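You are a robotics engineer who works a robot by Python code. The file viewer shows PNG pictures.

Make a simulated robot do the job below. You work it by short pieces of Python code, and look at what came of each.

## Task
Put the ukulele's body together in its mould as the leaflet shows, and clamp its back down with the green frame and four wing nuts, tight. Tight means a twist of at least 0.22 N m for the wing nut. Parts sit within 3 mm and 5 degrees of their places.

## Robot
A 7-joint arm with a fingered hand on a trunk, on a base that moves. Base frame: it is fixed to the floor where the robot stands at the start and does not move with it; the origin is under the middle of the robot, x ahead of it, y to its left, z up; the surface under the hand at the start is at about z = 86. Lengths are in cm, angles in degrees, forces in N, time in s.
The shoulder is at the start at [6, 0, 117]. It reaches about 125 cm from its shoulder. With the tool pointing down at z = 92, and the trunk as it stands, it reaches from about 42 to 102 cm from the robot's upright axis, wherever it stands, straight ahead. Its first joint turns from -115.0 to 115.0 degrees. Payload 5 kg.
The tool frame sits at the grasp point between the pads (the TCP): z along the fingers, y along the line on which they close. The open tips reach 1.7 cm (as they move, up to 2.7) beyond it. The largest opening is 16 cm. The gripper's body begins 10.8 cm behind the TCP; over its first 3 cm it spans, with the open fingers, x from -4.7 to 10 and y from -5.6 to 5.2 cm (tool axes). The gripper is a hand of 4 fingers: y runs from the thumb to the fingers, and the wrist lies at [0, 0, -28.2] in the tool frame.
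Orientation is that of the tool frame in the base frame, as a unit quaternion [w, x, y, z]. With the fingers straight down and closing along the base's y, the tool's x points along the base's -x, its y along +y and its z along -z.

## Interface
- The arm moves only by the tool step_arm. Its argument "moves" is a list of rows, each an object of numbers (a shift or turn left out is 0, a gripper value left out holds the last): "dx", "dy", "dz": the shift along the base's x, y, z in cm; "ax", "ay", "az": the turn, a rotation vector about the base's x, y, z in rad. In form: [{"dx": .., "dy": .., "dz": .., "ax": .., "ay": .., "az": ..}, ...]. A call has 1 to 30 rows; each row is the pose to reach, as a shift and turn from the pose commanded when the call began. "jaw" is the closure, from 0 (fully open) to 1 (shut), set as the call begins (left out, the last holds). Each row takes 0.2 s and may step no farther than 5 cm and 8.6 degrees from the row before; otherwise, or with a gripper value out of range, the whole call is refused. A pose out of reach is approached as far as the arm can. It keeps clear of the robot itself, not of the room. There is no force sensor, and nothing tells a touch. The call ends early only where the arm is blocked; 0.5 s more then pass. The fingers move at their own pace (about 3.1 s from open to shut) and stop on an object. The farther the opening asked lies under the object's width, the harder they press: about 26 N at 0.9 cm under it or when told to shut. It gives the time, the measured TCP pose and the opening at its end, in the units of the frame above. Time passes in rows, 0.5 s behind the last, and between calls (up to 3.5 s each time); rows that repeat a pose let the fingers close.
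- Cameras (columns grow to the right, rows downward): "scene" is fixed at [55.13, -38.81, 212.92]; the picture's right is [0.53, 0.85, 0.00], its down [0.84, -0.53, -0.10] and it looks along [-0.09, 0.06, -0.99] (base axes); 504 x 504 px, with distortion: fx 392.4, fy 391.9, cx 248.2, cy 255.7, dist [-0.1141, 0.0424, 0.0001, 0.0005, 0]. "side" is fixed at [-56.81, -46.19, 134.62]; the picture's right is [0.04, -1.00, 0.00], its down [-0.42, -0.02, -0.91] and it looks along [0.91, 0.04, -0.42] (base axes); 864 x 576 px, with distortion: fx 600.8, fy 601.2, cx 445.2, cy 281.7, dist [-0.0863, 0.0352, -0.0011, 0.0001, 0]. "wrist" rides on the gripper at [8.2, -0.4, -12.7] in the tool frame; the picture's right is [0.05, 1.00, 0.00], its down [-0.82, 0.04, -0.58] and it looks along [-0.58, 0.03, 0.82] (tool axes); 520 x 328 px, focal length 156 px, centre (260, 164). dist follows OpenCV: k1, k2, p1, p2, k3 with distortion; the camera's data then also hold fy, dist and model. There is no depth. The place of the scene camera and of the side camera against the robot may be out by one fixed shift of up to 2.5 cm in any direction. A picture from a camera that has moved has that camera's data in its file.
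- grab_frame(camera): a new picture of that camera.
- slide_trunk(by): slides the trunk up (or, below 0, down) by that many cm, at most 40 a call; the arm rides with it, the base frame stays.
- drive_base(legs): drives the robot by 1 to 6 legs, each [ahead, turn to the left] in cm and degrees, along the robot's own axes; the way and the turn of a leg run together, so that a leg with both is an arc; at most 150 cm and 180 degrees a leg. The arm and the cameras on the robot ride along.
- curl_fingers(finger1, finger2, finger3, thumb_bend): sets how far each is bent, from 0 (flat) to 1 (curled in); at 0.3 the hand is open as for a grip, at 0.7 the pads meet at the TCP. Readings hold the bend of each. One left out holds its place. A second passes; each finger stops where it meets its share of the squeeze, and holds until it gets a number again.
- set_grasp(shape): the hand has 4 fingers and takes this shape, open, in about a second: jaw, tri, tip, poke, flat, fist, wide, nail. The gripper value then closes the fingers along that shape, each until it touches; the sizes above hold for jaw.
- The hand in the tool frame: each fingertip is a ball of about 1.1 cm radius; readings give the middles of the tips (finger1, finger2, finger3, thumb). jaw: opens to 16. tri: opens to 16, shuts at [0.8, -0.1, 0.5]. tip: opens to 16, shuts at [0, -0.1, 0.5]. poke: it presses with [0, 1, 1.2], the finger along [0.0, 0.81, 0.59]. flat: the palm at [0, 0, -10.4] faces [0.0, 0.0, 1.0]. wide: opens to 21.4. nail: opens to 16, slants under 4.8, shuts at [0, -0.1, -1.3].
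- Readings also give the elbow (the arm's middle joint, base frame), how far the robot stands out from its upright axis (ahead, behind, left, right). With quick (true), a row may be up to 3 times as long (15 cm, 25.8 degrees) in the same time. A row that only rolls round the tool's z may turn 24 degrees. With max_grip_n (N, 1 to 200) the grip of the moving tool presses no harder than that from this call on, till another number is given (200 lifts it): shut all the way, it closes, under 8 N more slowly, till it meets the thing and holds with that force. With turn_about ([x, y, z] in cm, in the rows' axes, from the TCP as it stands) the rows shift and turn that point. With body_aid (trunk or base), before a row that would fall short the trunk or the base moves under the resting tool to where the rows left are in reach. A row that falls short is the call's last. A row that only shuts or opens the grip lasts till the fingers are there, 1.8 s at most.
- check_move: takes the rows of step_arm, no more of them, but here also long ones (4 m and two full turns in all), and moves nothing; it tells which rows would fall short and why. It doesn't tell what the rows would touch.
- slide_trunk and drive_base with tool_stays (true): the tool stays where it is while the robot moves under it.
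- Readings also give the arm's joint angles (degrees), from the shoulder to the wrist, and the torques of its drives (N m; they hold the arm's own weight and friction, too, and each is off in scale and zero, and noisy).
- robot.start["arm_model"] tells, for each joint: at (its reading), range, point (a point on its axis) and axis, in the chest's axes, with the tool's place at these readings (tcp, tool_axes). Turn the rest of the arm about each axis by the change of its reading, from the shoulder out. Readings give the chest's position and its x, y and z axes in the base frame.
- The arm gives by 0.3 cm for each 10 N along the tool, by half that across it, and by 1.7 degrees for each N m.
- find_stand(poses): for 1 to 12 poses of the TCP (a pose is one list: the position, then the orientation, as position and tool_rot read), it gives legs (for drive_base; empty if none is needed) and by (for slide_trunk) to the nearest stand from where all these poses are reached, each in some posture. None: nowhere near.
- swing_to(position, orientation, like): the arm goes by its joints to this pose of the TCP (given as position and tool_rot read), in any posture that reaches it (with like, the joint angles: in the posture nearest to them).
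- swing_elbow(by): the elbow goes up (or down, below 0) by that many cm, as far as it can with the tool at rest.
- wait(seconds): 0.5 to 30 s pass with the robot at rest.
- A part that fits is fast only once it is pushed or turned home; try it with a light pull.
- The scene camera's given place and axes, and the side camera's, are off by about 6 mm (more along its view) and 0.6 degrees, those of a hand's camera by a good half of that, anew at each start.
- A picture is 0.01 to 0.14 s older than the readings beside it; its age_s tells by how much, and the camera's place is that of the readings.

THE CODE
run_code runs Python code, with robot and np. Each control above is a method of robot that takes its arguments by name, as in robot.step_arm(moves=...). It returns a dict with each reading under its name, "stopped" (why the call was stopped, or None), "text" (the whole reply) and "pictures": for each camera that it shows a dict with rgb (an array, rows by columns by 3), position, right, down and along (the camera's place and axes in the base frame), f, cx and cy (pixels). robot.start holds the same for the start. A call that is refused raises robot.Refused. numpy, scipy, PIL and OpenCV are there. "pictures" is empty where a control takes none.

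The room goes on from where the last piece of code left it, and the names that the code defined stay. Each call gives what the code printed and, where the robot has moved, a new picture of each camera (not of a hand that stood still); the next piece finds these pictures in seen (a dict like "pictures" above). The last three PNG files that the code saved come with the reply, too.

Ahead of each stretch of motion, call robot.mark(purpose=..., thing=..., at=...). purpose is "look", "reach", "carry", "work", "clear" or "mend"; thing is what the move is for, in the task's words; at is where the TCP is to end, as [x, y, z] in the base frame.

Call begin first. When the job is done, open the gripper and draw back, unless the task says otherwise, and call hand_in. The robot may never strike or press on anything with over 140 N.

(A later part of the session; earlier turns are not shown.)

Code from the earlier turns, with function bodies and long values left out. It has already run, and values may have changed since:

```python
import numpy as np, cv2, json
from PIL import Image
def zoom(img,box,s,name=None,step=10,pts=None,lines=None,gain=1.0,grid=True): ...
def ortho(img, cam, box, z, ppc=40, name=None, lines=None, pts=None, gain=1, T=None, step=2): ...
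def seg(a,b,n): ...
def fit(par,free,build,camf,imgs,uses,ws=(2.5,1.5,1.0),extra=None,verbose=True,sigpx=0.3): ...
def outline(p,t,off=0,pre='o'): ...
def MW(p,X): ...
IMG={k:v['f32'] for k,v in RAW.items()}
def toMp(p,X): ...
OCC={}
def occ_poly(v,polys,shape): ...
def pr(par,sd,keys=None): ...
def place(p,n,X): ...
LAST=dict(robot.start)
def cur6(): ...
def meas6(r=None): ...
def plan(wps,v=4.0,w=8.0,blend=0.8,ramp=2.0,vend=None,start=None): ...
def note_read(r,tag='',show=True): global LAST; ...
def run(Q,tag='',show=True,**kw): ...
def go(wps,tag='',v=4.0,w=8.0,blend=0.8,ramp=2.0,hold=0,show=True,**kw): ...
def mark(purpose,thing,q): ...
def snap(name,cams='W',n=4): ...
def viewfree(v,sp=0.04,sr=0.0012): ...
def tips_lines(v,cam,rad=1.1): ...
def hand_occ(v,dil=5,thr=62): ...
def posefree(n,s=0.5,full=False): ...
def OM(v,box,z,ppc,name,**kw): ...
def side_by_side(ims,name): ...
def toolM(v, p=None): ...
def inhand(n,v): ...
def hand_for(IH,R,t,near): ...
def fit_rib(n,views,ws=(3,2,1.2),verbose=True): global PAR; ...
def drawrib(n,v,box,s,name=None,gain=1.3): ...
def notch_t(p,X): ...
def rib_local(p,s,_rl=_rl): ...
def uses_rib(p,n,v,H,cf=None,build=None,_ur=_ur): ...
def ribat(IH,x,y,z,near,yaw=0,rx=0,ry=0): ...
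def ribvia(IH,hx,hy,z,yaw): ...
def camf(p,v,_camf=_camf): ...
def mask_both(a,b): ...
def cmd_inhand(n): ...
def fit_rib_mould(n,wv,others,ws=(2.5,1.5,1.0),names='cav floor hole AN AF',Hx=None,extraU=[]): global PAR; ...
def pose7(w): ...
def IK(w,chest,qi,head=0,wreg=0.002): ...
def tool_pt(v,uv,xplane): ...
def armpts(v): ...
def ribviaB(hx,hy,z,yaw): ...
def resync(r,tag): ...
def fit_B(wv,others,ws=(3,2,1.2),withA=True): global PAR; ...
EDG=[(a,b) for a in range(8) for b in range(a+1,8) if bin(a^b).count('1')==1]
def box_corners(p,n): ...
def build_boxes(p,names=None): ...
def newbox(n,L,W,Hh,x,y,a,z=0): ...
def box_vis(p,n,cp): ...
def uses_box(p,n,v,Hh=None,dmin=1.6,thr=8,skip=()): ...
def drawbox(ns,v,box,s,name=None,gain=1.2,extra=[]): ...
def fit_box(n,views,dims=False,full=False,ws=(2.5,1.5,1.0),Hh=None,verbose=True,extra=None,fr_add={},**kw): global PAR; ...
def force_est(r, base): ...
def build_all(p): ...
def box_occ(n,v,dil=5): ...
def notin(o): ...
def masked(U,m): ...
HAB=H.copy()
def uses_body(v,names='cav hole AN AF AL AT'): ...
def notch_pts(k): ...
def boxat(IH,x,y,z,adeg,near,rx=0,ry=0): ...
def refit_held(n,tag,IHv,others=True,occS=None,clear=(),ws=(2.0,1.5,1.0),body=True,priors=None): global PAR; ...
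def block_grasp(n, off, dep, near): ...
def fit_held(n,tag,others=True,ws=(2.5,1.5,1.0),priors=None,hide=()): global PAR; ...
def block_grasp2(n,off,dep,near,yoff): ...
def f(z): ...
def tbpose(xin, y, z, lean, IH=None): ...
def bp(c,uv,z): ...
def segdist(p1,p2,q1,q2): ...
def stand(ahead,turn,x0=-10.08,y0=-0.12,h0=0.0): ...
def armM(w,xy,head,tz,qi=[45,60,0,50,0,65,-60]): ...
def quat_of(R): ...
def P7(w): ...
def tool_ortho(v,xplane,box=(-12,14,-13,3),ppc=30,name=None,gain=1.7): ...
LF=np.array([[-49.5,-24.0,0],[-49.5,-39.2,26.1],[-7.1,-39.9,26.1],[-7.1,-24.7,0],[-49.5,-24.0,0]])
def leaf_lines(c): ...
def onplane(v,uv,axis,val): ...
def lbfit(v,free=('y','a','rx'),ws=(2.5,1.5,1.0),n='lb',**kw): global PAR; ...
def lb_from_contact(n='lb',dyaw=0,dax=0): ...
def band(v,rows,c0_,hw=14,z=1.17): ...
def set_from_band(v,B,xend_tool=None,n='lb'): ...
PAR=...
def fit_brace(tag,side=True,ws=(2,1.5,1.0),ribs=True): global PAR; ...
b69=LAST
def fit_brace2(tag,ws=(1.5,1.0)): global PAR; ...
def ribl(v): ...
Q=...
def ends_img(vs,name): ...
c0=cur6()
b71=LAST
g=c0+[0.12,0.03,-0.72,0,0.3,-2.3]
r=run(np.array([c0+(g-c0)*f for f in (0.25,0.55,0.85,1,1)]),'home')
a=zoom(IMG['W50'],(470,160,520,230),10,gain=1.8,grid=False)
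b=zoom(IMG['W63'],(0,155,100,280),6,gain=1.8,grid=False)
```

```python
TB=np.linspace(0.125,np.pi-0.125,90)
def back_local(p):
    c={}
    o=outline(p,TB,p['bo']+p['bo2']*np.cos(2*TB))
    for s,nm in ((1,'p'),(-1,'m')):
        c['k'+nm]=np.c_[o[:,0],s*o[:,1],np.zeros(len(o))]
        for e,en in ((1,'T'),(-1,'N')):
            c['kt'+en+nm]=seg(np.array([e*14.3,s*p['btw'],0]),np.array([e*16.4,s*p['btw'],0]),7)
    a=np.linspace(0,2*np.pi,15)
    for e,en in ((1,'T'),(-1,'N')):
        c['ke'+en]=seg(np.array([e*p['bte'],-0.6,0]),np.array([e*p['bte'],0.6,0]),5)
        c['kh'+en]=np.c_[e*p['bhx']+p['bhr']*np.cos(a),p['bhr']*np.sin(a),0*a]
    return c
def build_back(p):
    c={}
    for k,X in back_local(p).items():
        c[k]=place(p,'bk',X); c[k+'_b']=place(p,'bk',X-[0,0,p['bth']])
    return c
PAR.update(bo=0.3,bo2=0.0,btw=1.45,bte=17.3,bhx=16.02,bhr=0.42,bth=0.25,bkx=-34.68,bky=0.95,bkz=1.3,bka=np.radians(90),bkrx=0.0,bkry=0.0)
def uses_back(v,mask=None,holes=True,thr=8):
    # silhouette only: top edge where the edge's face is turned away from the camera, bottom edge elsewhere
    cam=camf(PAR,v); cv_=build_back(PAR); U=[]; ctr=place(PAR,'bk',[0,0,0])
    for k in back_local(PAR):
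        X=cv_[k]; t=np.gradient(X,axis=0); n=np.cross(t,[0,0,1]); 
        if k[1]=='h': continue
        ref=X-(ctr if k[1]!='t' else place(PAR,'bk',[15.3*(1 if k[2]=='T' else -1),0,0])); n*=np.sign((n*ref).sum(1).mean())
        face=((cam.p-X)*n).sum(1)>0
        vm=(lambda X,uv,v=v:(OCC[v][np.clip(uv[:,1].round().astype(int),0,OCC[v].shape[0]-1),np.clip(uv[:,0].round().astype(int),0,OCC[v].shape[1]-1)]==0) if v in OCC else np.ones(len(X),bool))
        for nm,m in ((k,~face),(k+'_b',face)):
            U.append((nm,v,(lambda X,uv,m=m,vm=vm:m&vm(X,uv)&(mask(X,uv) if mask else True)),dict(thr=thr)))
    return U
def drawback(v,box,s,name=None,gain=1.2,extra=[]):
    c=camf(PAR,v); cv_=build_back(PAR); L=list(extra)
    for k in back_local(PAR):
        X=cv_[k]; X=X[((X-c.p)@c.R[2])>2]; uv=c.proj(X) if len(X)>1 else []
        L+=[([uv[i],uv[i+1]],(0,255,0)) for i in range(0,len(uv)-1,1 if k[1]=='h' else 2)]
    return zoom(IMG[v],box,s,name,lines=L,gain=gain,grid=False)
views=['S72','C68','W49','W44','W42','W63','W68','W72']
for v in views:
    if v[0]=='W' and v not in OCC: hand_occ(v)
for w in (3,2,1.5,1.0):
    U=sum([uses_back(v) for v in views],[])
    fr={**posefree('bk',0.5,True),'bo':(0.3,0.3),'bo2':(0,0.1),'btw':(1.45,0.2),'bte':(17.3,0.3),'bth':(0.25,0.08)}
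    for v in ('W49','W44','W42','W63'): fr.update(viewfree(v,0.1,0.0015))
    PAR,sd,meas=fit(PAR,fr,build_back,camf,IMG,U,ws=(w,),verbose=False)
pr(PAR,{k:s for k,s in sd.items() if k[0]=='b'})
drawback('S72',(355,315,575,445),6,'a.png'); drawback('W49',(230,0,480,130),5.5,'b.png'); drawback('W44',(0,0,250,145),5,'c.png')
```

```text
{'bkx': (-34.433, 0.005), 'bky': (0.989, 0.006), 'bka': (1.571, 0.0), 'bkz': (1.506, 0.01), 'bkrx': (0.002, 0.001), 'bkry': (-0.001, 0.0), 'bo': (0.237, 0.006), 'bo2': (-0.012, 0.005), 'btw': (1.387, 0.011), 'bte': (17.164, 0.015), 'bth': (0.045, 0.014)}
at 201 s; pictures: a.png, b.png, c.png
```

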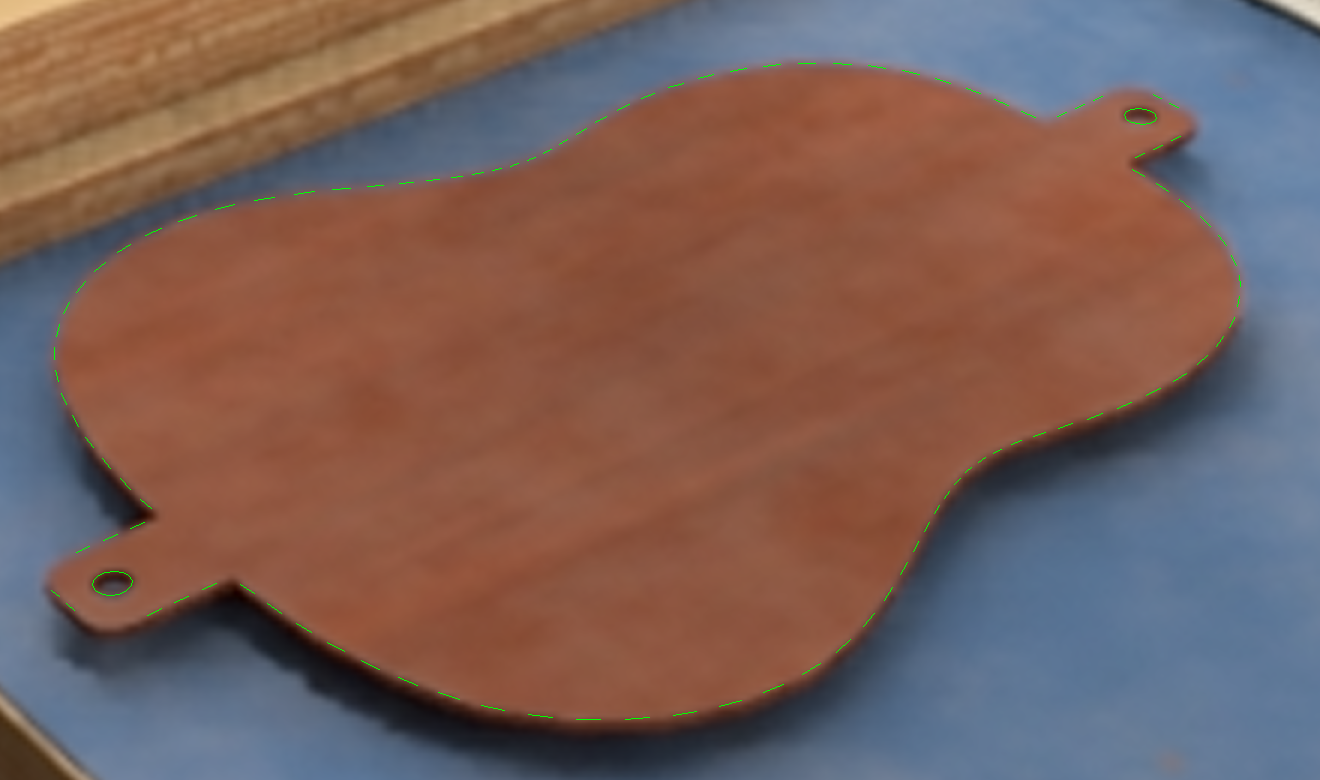

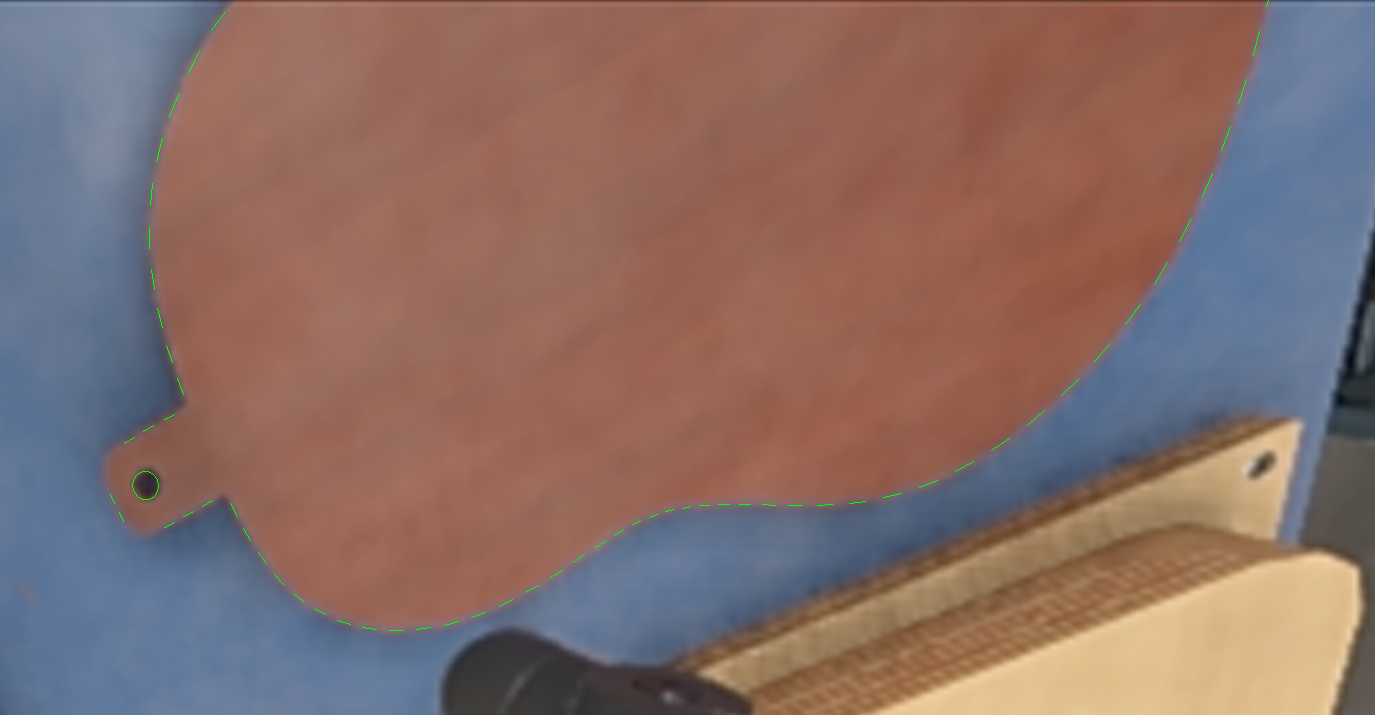

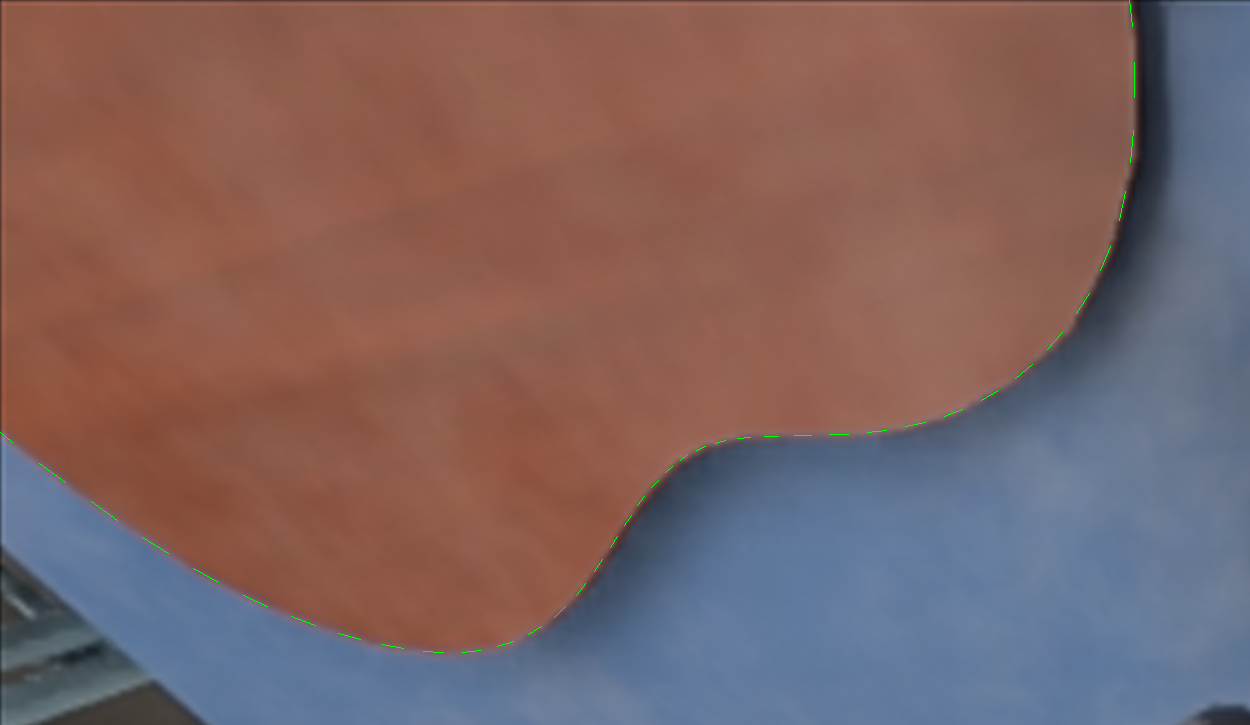

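```python
PAR['bth']=0.05
o=back_local(PAR)['kp']; m=(o[:,0]>-8)&(o[:,0]<4); print(o[m][:,:2].round(2).tolist())
oo=np.vstack([o[:,:2],o[::-1,:2]*[1,-1]]); x,y=oo.T; x2,y2=np.roll(x,-1),np.roll(y,-1); cr=x*y2-x2*y; print('area',cr.sum()/2,'cx',((x+x2)*cr).sum()/(3*cr.sum()))
c0=cur6()
mark('clear','long brace',c0+[0,0,7,0,0,0])
r=run(np.array([c0+[-0.05,0,0.1,0,0,0],c0+[-0.08,0,0.15,0,0,0],c0+[-0.08,0,0.3,0,0,0]]),'open',jaw=0.92,max_grip_n=12); print(r['fingertips'])
r=go([list(c0+[-0.1,0,2.2,0,0,0]),[5,-0.5,14,-89,0,0]],'up',v=2,w=4,blend=0.4)
snap('73','WSC')
zoom(IMG['W73'],(0,0,520,328),2.6,'a.png',grid=False)
```

```text
[[3.62, 10.71], [3.17, 10.5], [2.74, 10.29], [2.33, 10.08], [1.95, 9.87], [1.59, 9.67], [1.25, 9.49], [0.92, 9.32], [0.62, 9.16], [0.32, 9.02], [0.04, 8.89], [-0.23, 8.77], [-0.5, 8.67], [-0.76, 8.58], [-1.01, 8.51], [-1.26, 8.45], [-1.51, 8.4], [-1.76, 8.38], [-2.02, 8.37], [-2.29, 8.37], [-2.57, 8.39], [-2.87, 8.43], [-3.19, 8.48], [-3.52, 8.54], [-3.88, 8.61], [-4.26, 8.69], [-4.65, 8.77], [-5.07, 8.84], [-5.5, 8.9], [-5.95, 8.95], [-6.41, 8.98], [-6.88, 8.99], [-7.35, 8.98], [-7.83, 8.93]]
area 501.18178473583174 cx 0.7661446679765708
open t202.3 M [  6.64  -0.05   7.25 -88.94  -0.97   0.18] err [ 0.1  -0.13  0.05  0.08  0.02  0.16] gap 1.0 q [-11.1, 20.8, 24.1, 139.3, -23.9, 22.7, -31.8] tau [-0.81, -21.9, 2.63, -6.5, -0.55, 0.47, 0.08] 
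[[2.95, 11.23, -0.48], [0.06, 1.53, -1.19], [-3.02, 10.08, 0.21], [0.01, -1.88, -1.42]]
up t203.9 M [  5.09  -0.53  13.9  -88.84  -0.25   0.26] err [ 0.09 -0.03 -0.1   0.16 -0.25  0.26] gap 1.34 q [-1.5, 12.3, 31.4, 137.8, -12.8, 32.3, -44.7] tau [-1.03, -18.81, 1.78, -8.79, -0.5, 0.34, 0.13]
at 204 s; pictures: scene, wrist, side, a.png
```

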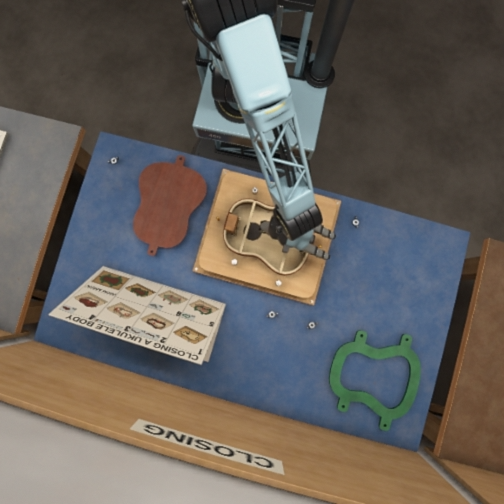

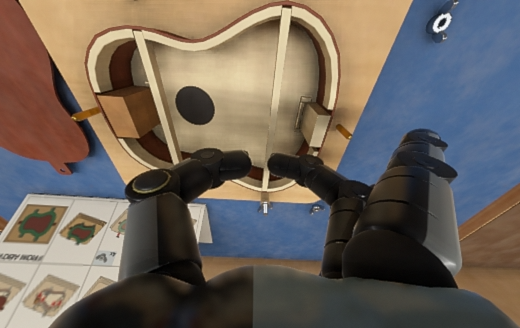

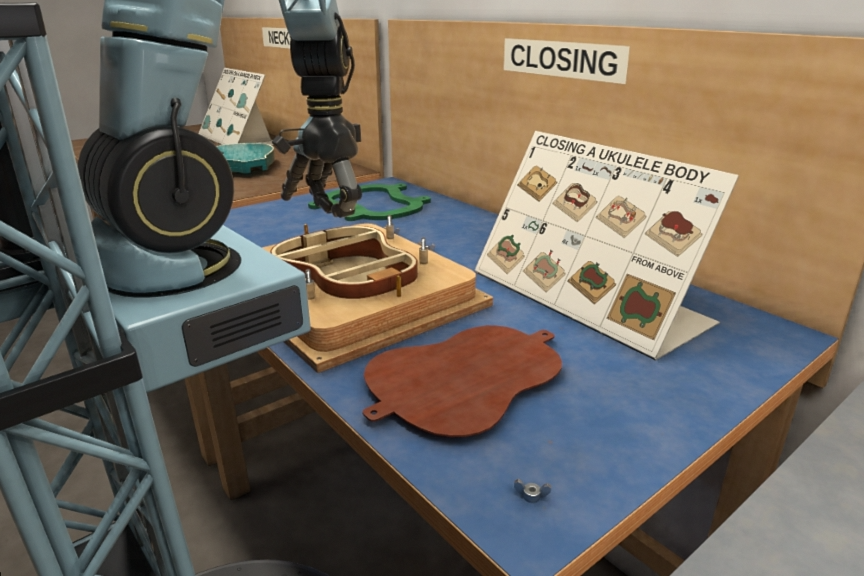

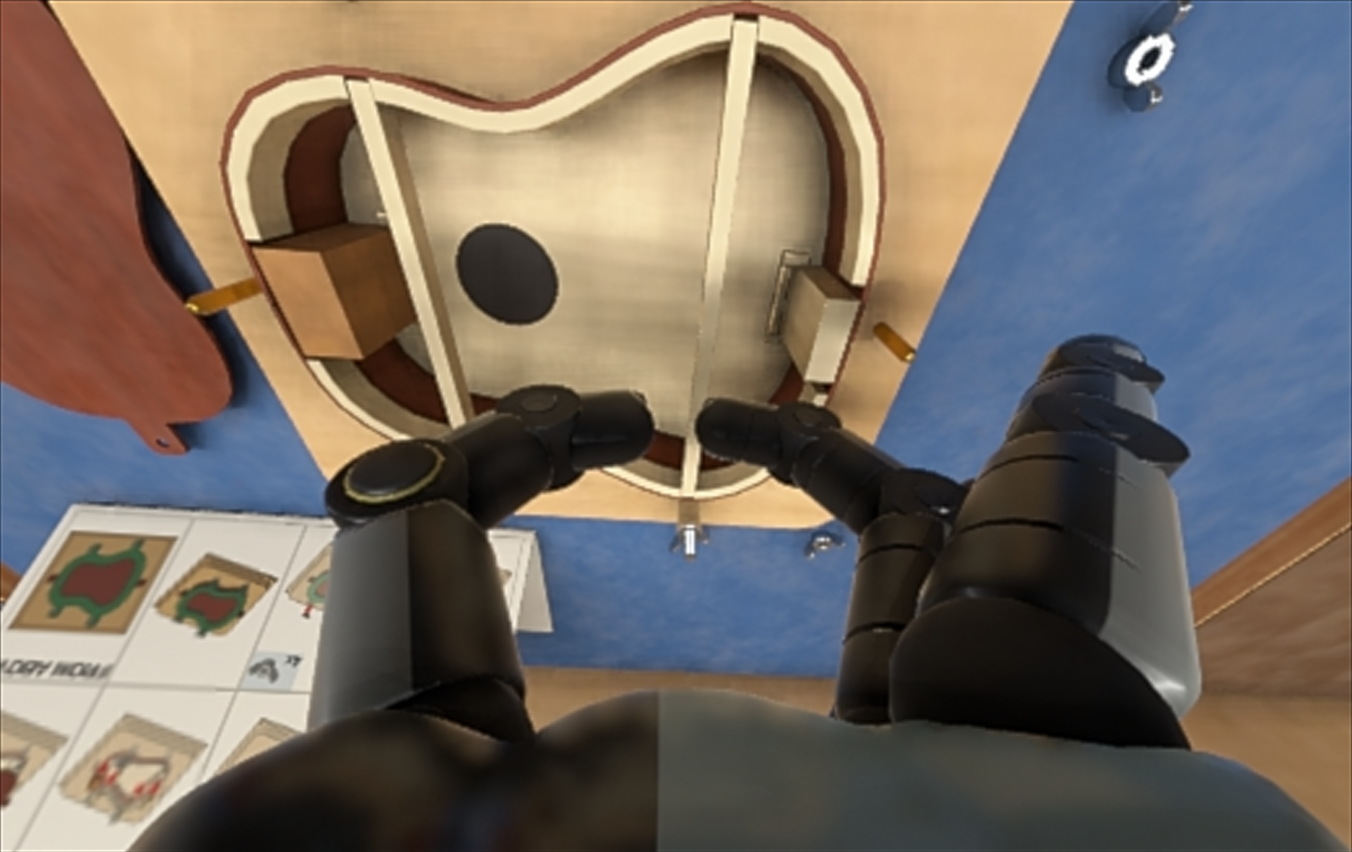

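```python
viewfree('W73'); hand_occ('W73'); OCC['W73'][143:190,150:350]=1
occ_poly('S73',[[(0,0),(240,0),(240,230),(312,270),(312,340),(0,400)],[(275,100),(365,100),(365,220),(275,220)]],IMG['S73'].shape)
v='W73'; ACT=['nb','tb','sb','lb']
for w in (1.5,1.0):
    o=sum([box_occ(n,v,3) for n in ACT])>0
    U=masked(uses_body(v),notin(o.astype(np.uint8)))
    for n in ACT:
        U+=[u for u in uses_box(PAR,n,v,dmin=1.3,thr=6) if min(EDG[int(u[0].split('_')[1])])>=4]
        U+=[u for u in uses_box(PAR,n,'S73',HAB,dmin=1.5,thr=10) if min(EDG[int(u[0].split('_')[1])])>=4]
    fr=viewfree(v,0.15,0.002)
    for n in ACT:
        fr.update(posefree(n,0.2,True)); fr[n+'rx']=(0,0.02); fr[n+'ry']=(0,0.02)
    PAR,sd,meas=fit(PAR,fr,build_all,camf,IMG,U,ws=(w,),verbose=False)
for n in ACT:
    C=toMp(PAR,place(PAR,n,box_corners(PAR,n))); print(n,'top',C[4:].mean(0).round(2),C[4:,2].round(2),np.degrees(PAR[n+'a']).round(1))
drawbox(ACT,'W73',(70,0,360,200),4.5,'a.png')
LFm=lambda X:MW(PAR,LF[0]+np.multiply.outer(X[...,0]/42.4,LF[3]-LF[0])*1+np.multiply.outer(X[...,1]/30.2,LF[1]-LF[0]))
im=ortho(IMG['W49'],camf(PAR,'W49'),(0,22,0,30),0,45,None,T=LFm,step=50).transpose(Image.FLIP_LEFT_RIGHT); im.save('b.png')
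```

```text
nb top [-11.77  -0.04   8.25] [8.27 8.23 8.26 8.23] 90.4
tb top [12.47  0.05  8.27] [8.24 8.28 8.26 8.3 ] -89.6
sb top [-6.61 -0.02  8.26] [8.25 8.26 8.26 8.27] -89.9
lb top [ 6.47 -0.08  8.29] [8.28 8.32 8.27 8.3 ] 90.1
at 204 s; pictures: a.png, b.png
```

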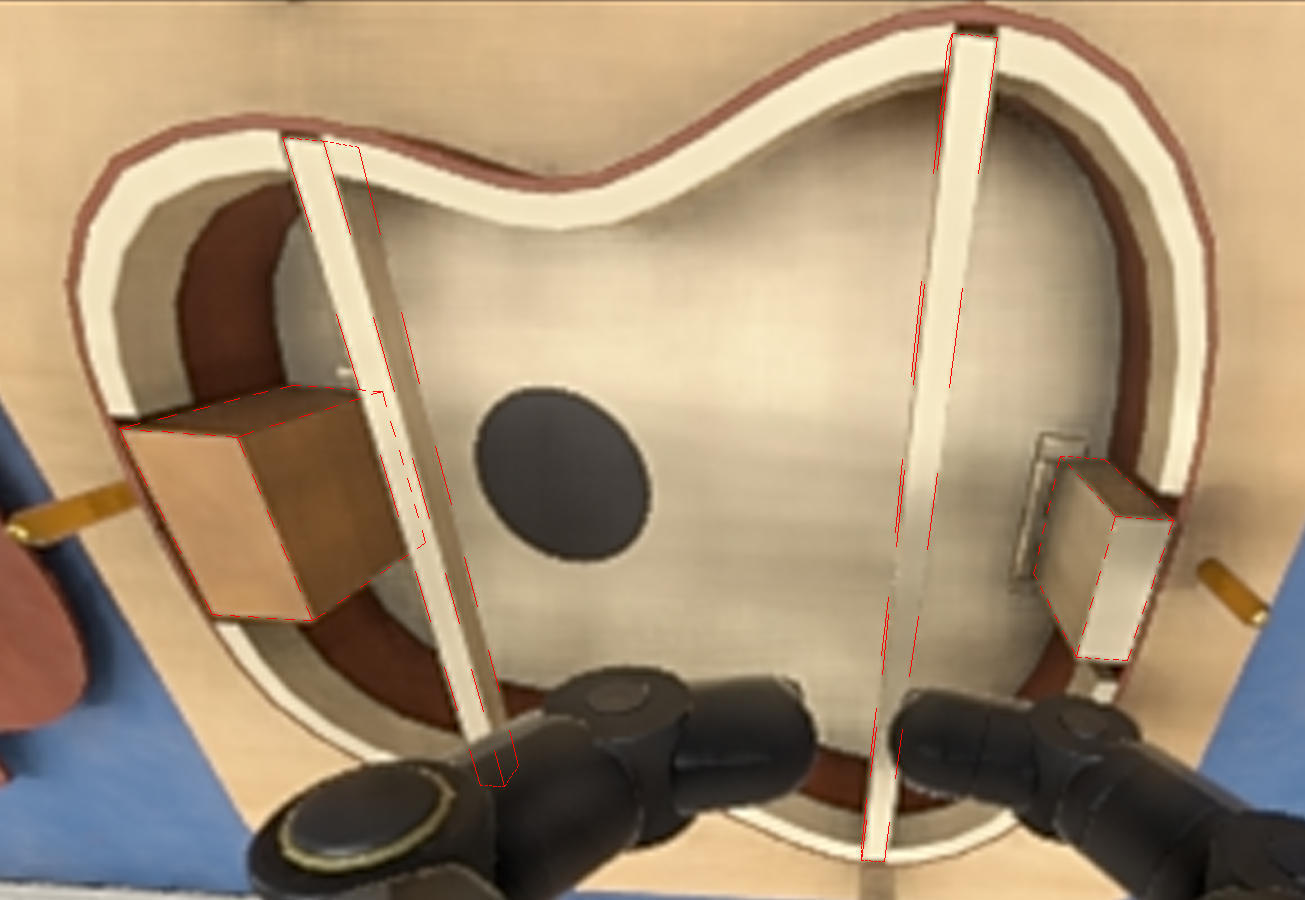

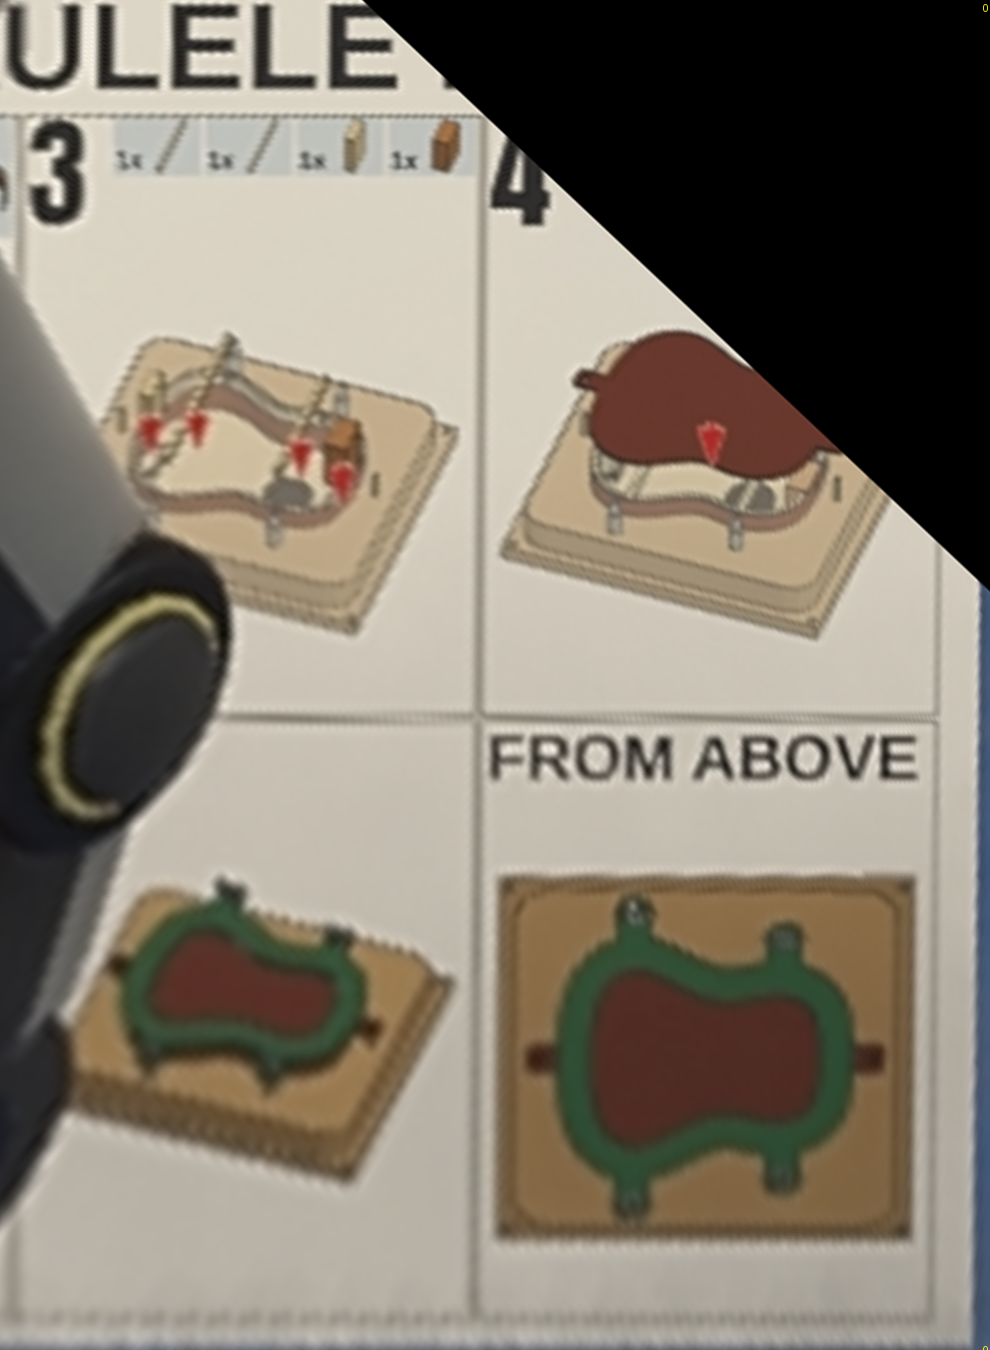

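```python
gx,gy=PAR['bkx']+0.12,PAR['bky']-2.95
mark('reach','back',[gx,gy,1.7])
r=robot.set_grasp(shape='wide'); note_read(r,'wide'); print(r['fingertips'])
wps=[[-16,-4,14,-90,0,0],[-32,-2.6,12.5,-90,0,0],[gx,gy,8,-90,0,0],[gx,gy,3.6,-90,0,0]]
Q=plan(wps,v=3.8,w=6,blend=0.7,ramp=2.5); print(Q.round(1)); Q=np.vstack([Q,Q[-1:]])
r=run(Q,'over back',jaw=0.10); print(r['fingertips'])
snap('74','WS'); viewfree('W74'); hand_occ('W74')
c=camf(PAR,'W74')
drawback('W74',(0,0,520,328),2.8,'a.png',extra=[(l,(255,0,0)) for l in tips_lines('W74',c,0.95)])
zoom(IMG['S74'],(370,270,570,440),7,'b.png',grid=False,gain=1.5)
```

```text
wide t204.8 M [  5.1   -0.54  13.92 -88.84  -0.19   0.42] err [ 0.1  -0.04 -0.08  0.16 -0.19  0.42] gap 20.32 q [-1.5, 12.3, 31.4, 137.8, -12.8, 32.3, -44.7] tau [-0.93, -18.29, 2.09, -8.1, -0.83, 0.38, 0.11] 
[[2.97, 11.96, -1.25], [0.0, 11.42, -0.87], [-3.07, 11.81, -0.94], [0.02, -11.52, -1.27]]
[[  4.3  -0.6  14.  -89.    0.    0. ]
 [  2.1  -1.   14.  -89.1   0.    0. ]
 [ -1.3  -1.6  14.  -89.3   0.    0. ]
 [ -5.   -2.2  14.  -89.5   0.    0. ]
 [ -8.6  -2.8  14.  -89.6   0.    0. ]
 [-12.2  -3.3  14.  -89.8   0.    0. ]
 [-15.9  -3.7  13.9 -89.9   0.    0. ]
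 [-19.5  -3.7  13.7 -90.    0.    0. ]
 [-23.2  -3.4  13.3 -90.    0.    0. ]
 [-26.8  -3.1  13.  -90.    0.    0. ]
 [-30.4  -2.7  12.2 -90.    0.    0. ]
 [-33.   -2.3   9.8 -90.    0.    0. ]
 [-34.1  -2.    6.5 -90.    0.    0. ]
 [-34.3  -2.    4.3 -90.    0.    0. ]
 [-34.3  -2.    3.6 -90.    0.    0. ]]
over back t208.7 M [-34.32  -2.1    3.7  -89.71  -0.2    0.16] err [-0.01 -0.14  0.1   0.29 -0.2   0.16] gap 19.4 q [38.3, 23.2, 11.3, 142.3, -17.6, 15.3, -97.8] tau [-1.23, -23.71, 0.72, -4.11, -0.71, 0.44, 0.13] 
[[2.96, 10.73, -0.43], [-0.06, 10.74, -0.38], [-3.06, 10.6, -0.41], [-0.02, -10.9, -0.67]]
at 209 s; pictures: scene, wrist, side, a.png, b.png
```

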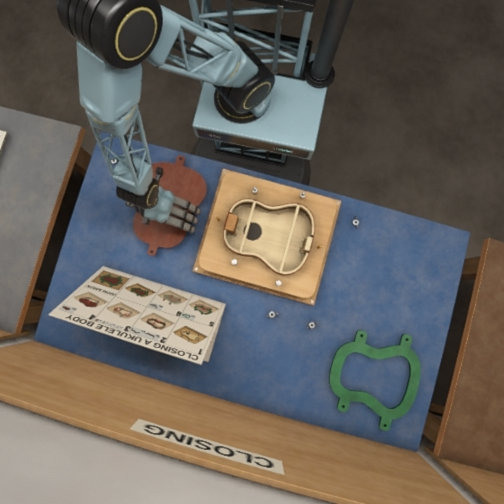

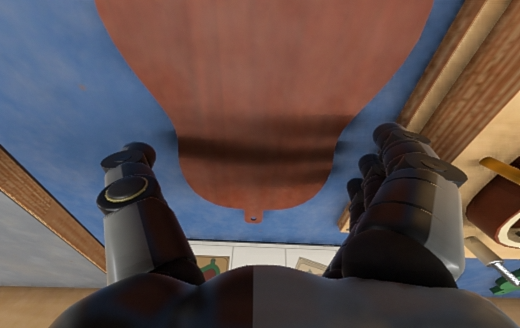

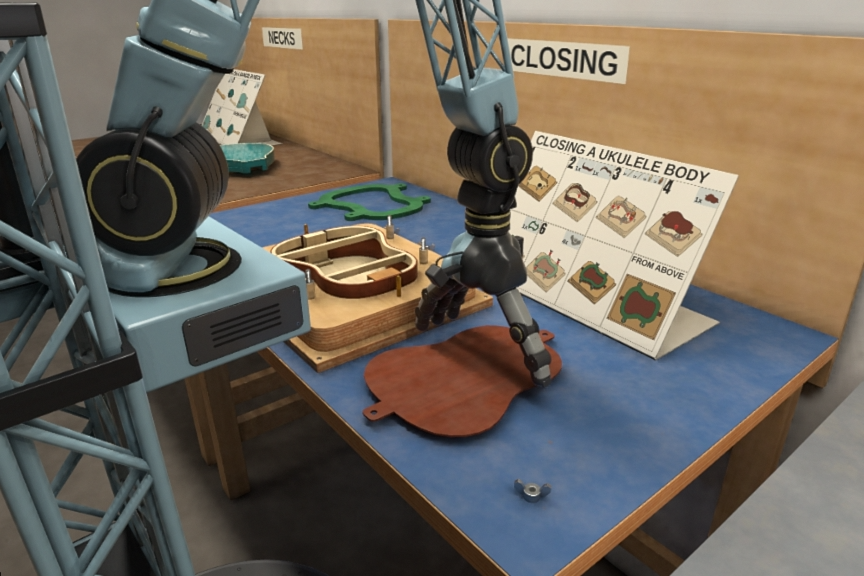

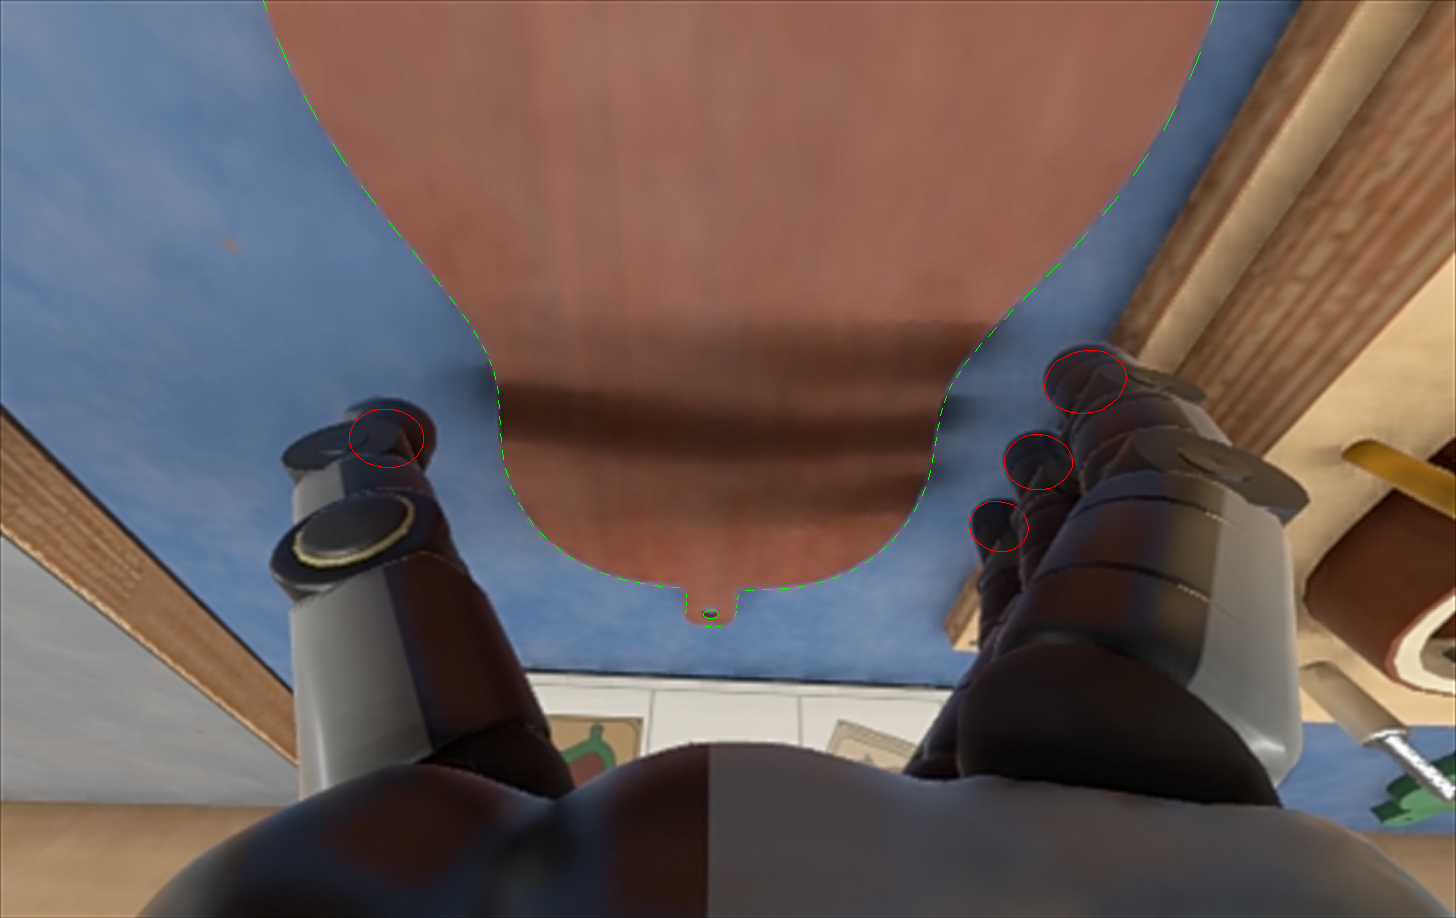

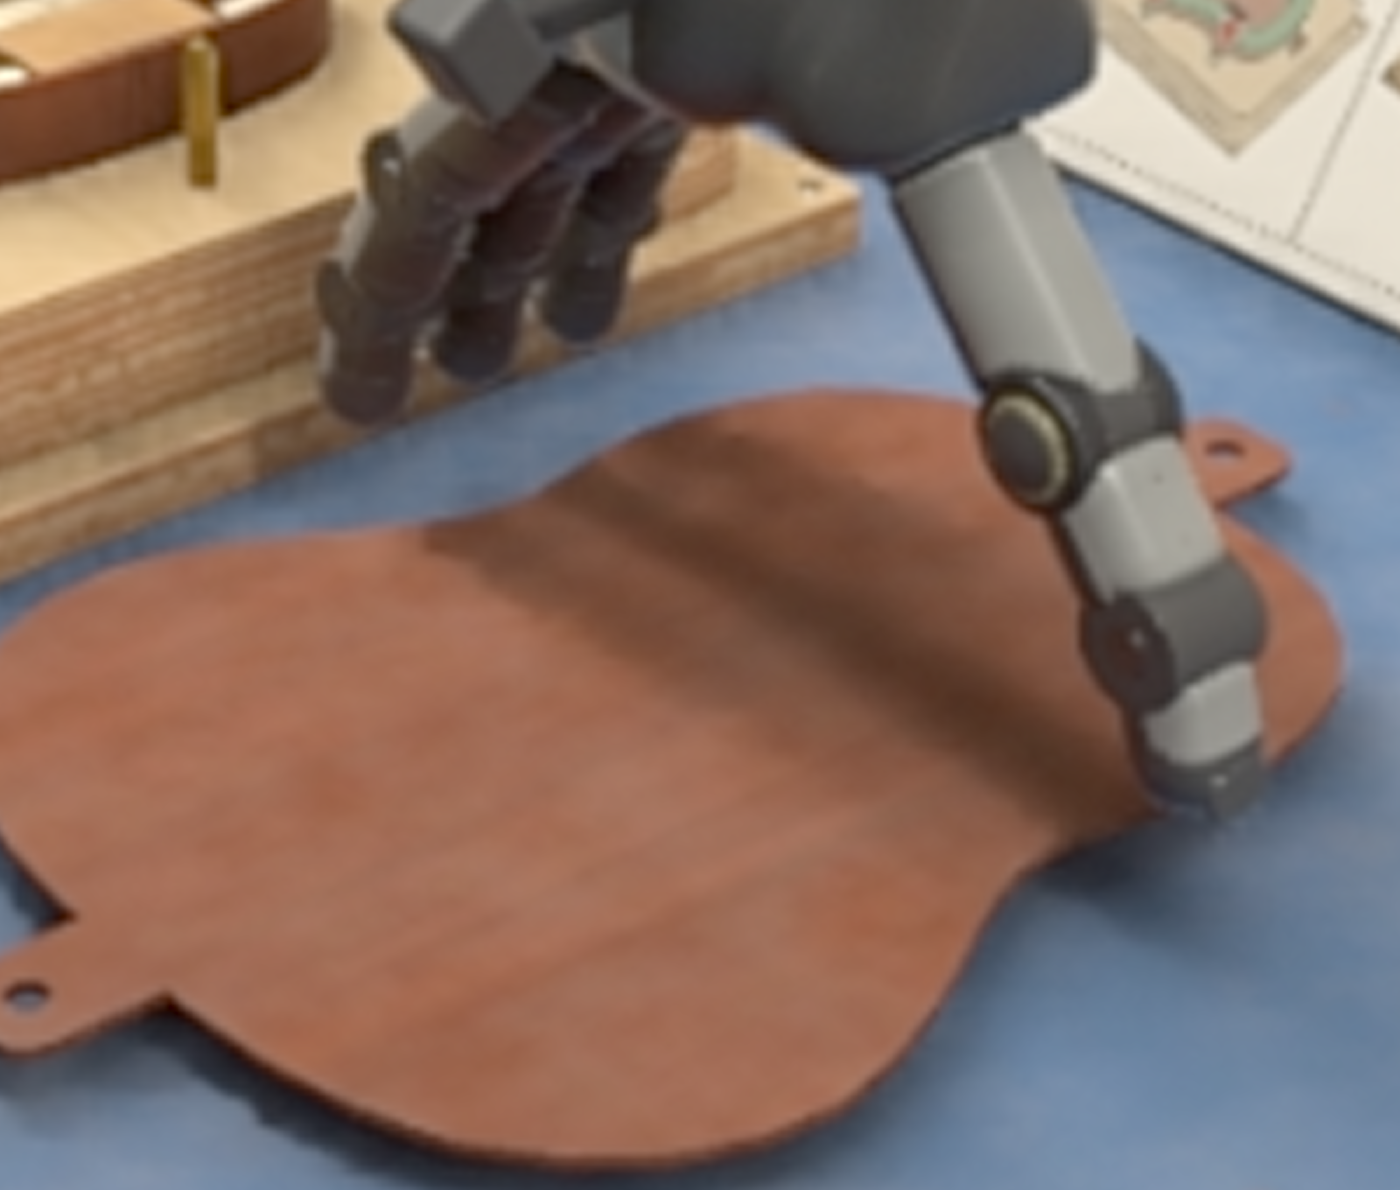

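```python
def fit_back(tag,views,free_view=True,ws=(2,1.5,1.0),full=True,body=False,sp=0.15,extraU=None,mask=None):
    global PAR
    for w in ws:
        U=sum([uses_back(v+tag,mask) for v in views],[])+(extraU() if extraU else [])
        fr=posefree('bk',0.4,full) if full is not None else {}
        if free_view: fr.update(viewfree('W'+tag,sp,0.002))
        PAR,sd,meas=fit(PAR,fr,lambda p:{**build_back(p),**(build_all(p) if extraU else {})},camf,IMG,U,ws=(w,),verbose=False)
    pr(PAR,sd); return meas
fit_back('74','W',full=None)
Rt,tt=toolM('W74'); R_,t_=inhand('bk','W74'); print(tt,meas6(),t_,np.degrees(np.arctan2(R_[1,0],R_[0,0])))
c0=cur6(); b74=LAST
yc=(t_+R_@[-2.95,0,0])[1]; print('centre y',yc)
g=c0+[yc+0.12,0,0,-0.25,0,-0.2]; g[2]=c0[2]-(tt[2]-1.78)
print(g)
r=run(np.array([c0+(g-c0)*f for f in (0.35,0.72,0.93,1,1)]),'back down'); print(force_est(r,b74).round(1)); bdn=r
r=run(np.array([g]*5),'grip back',jaw=0.32,max_grip_n=15); print(r['fingertips'],force_est(r,bdn).round(1))
snap('75','WS'); viewfree('W75'); hand_occ('W75')
c=camf(PAR,'W75')
drawback('W75',(60,60,460,260),3.6,'a.png',extra=[(l,(255,0,0)) for l in tips_lines('W75',c,0.95)])
zoom(IMG['S75'],(370,280,570,440),7,'b.png',grid=False,gain=1.5)
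```

```text
{'W74dx': (0.108, 0.029), 'W74dy': (-0.022, 0.031), 'W74dz': (0.065, 0.009), 'W74rx': (0.001, 0.001), 'W74ry': (-0.001, 0.001), 'W74rz': (0.002, 0.001)}
[-34.203  -2.087   3.757] [-34.32   -2.097   3.698 -89.711  -0.199   0.161] [ 3.083 -0.206  2.243] 0.32626897947243655
centre y -0.22277750407678032
[-34.416  -1.961   1.623 -90.25    0.     -0.2  ]
back down t209.8 M [-34.36  -2.01   1.75 -90.33  -0.16  -0.2 ] err [ 0.06 -0.05  0.13 -0.08 -0.16  0.  ] gap 19.4 q [37.1, 26.1, 9.7, 142.1, -18.6, 12.8, -96.7] tau [-1.23, -24.88, 1.51, -2.92, -0.65, 0.3, 0.14] 
[ 0.  -1.6 -2.1]
grip back t211.8 M [-34.29  -1.9    1.8  -90.33  -0.16  -0.2 ] err [ 0.13  0.06  0.18 -0.08 -0.16  0.  ] gap 16.46 q [37.1, 26.0, 9.8, 142.1, -18.5, 12.9, -96.7] tau [-1.48, -23.4, 1.26, -2.95, -0.72, 0.26, 0.11] 
[[2.98, 9.39, 0.47], [-0.02, 9.0, 0.57], [-3.08, 9.55, 0.35], [0.01, -9.84, 0.08]] [-0.3  0.3  3.7]
at 212 s; pictures: scene, wrist, side, a.png, b.png
```

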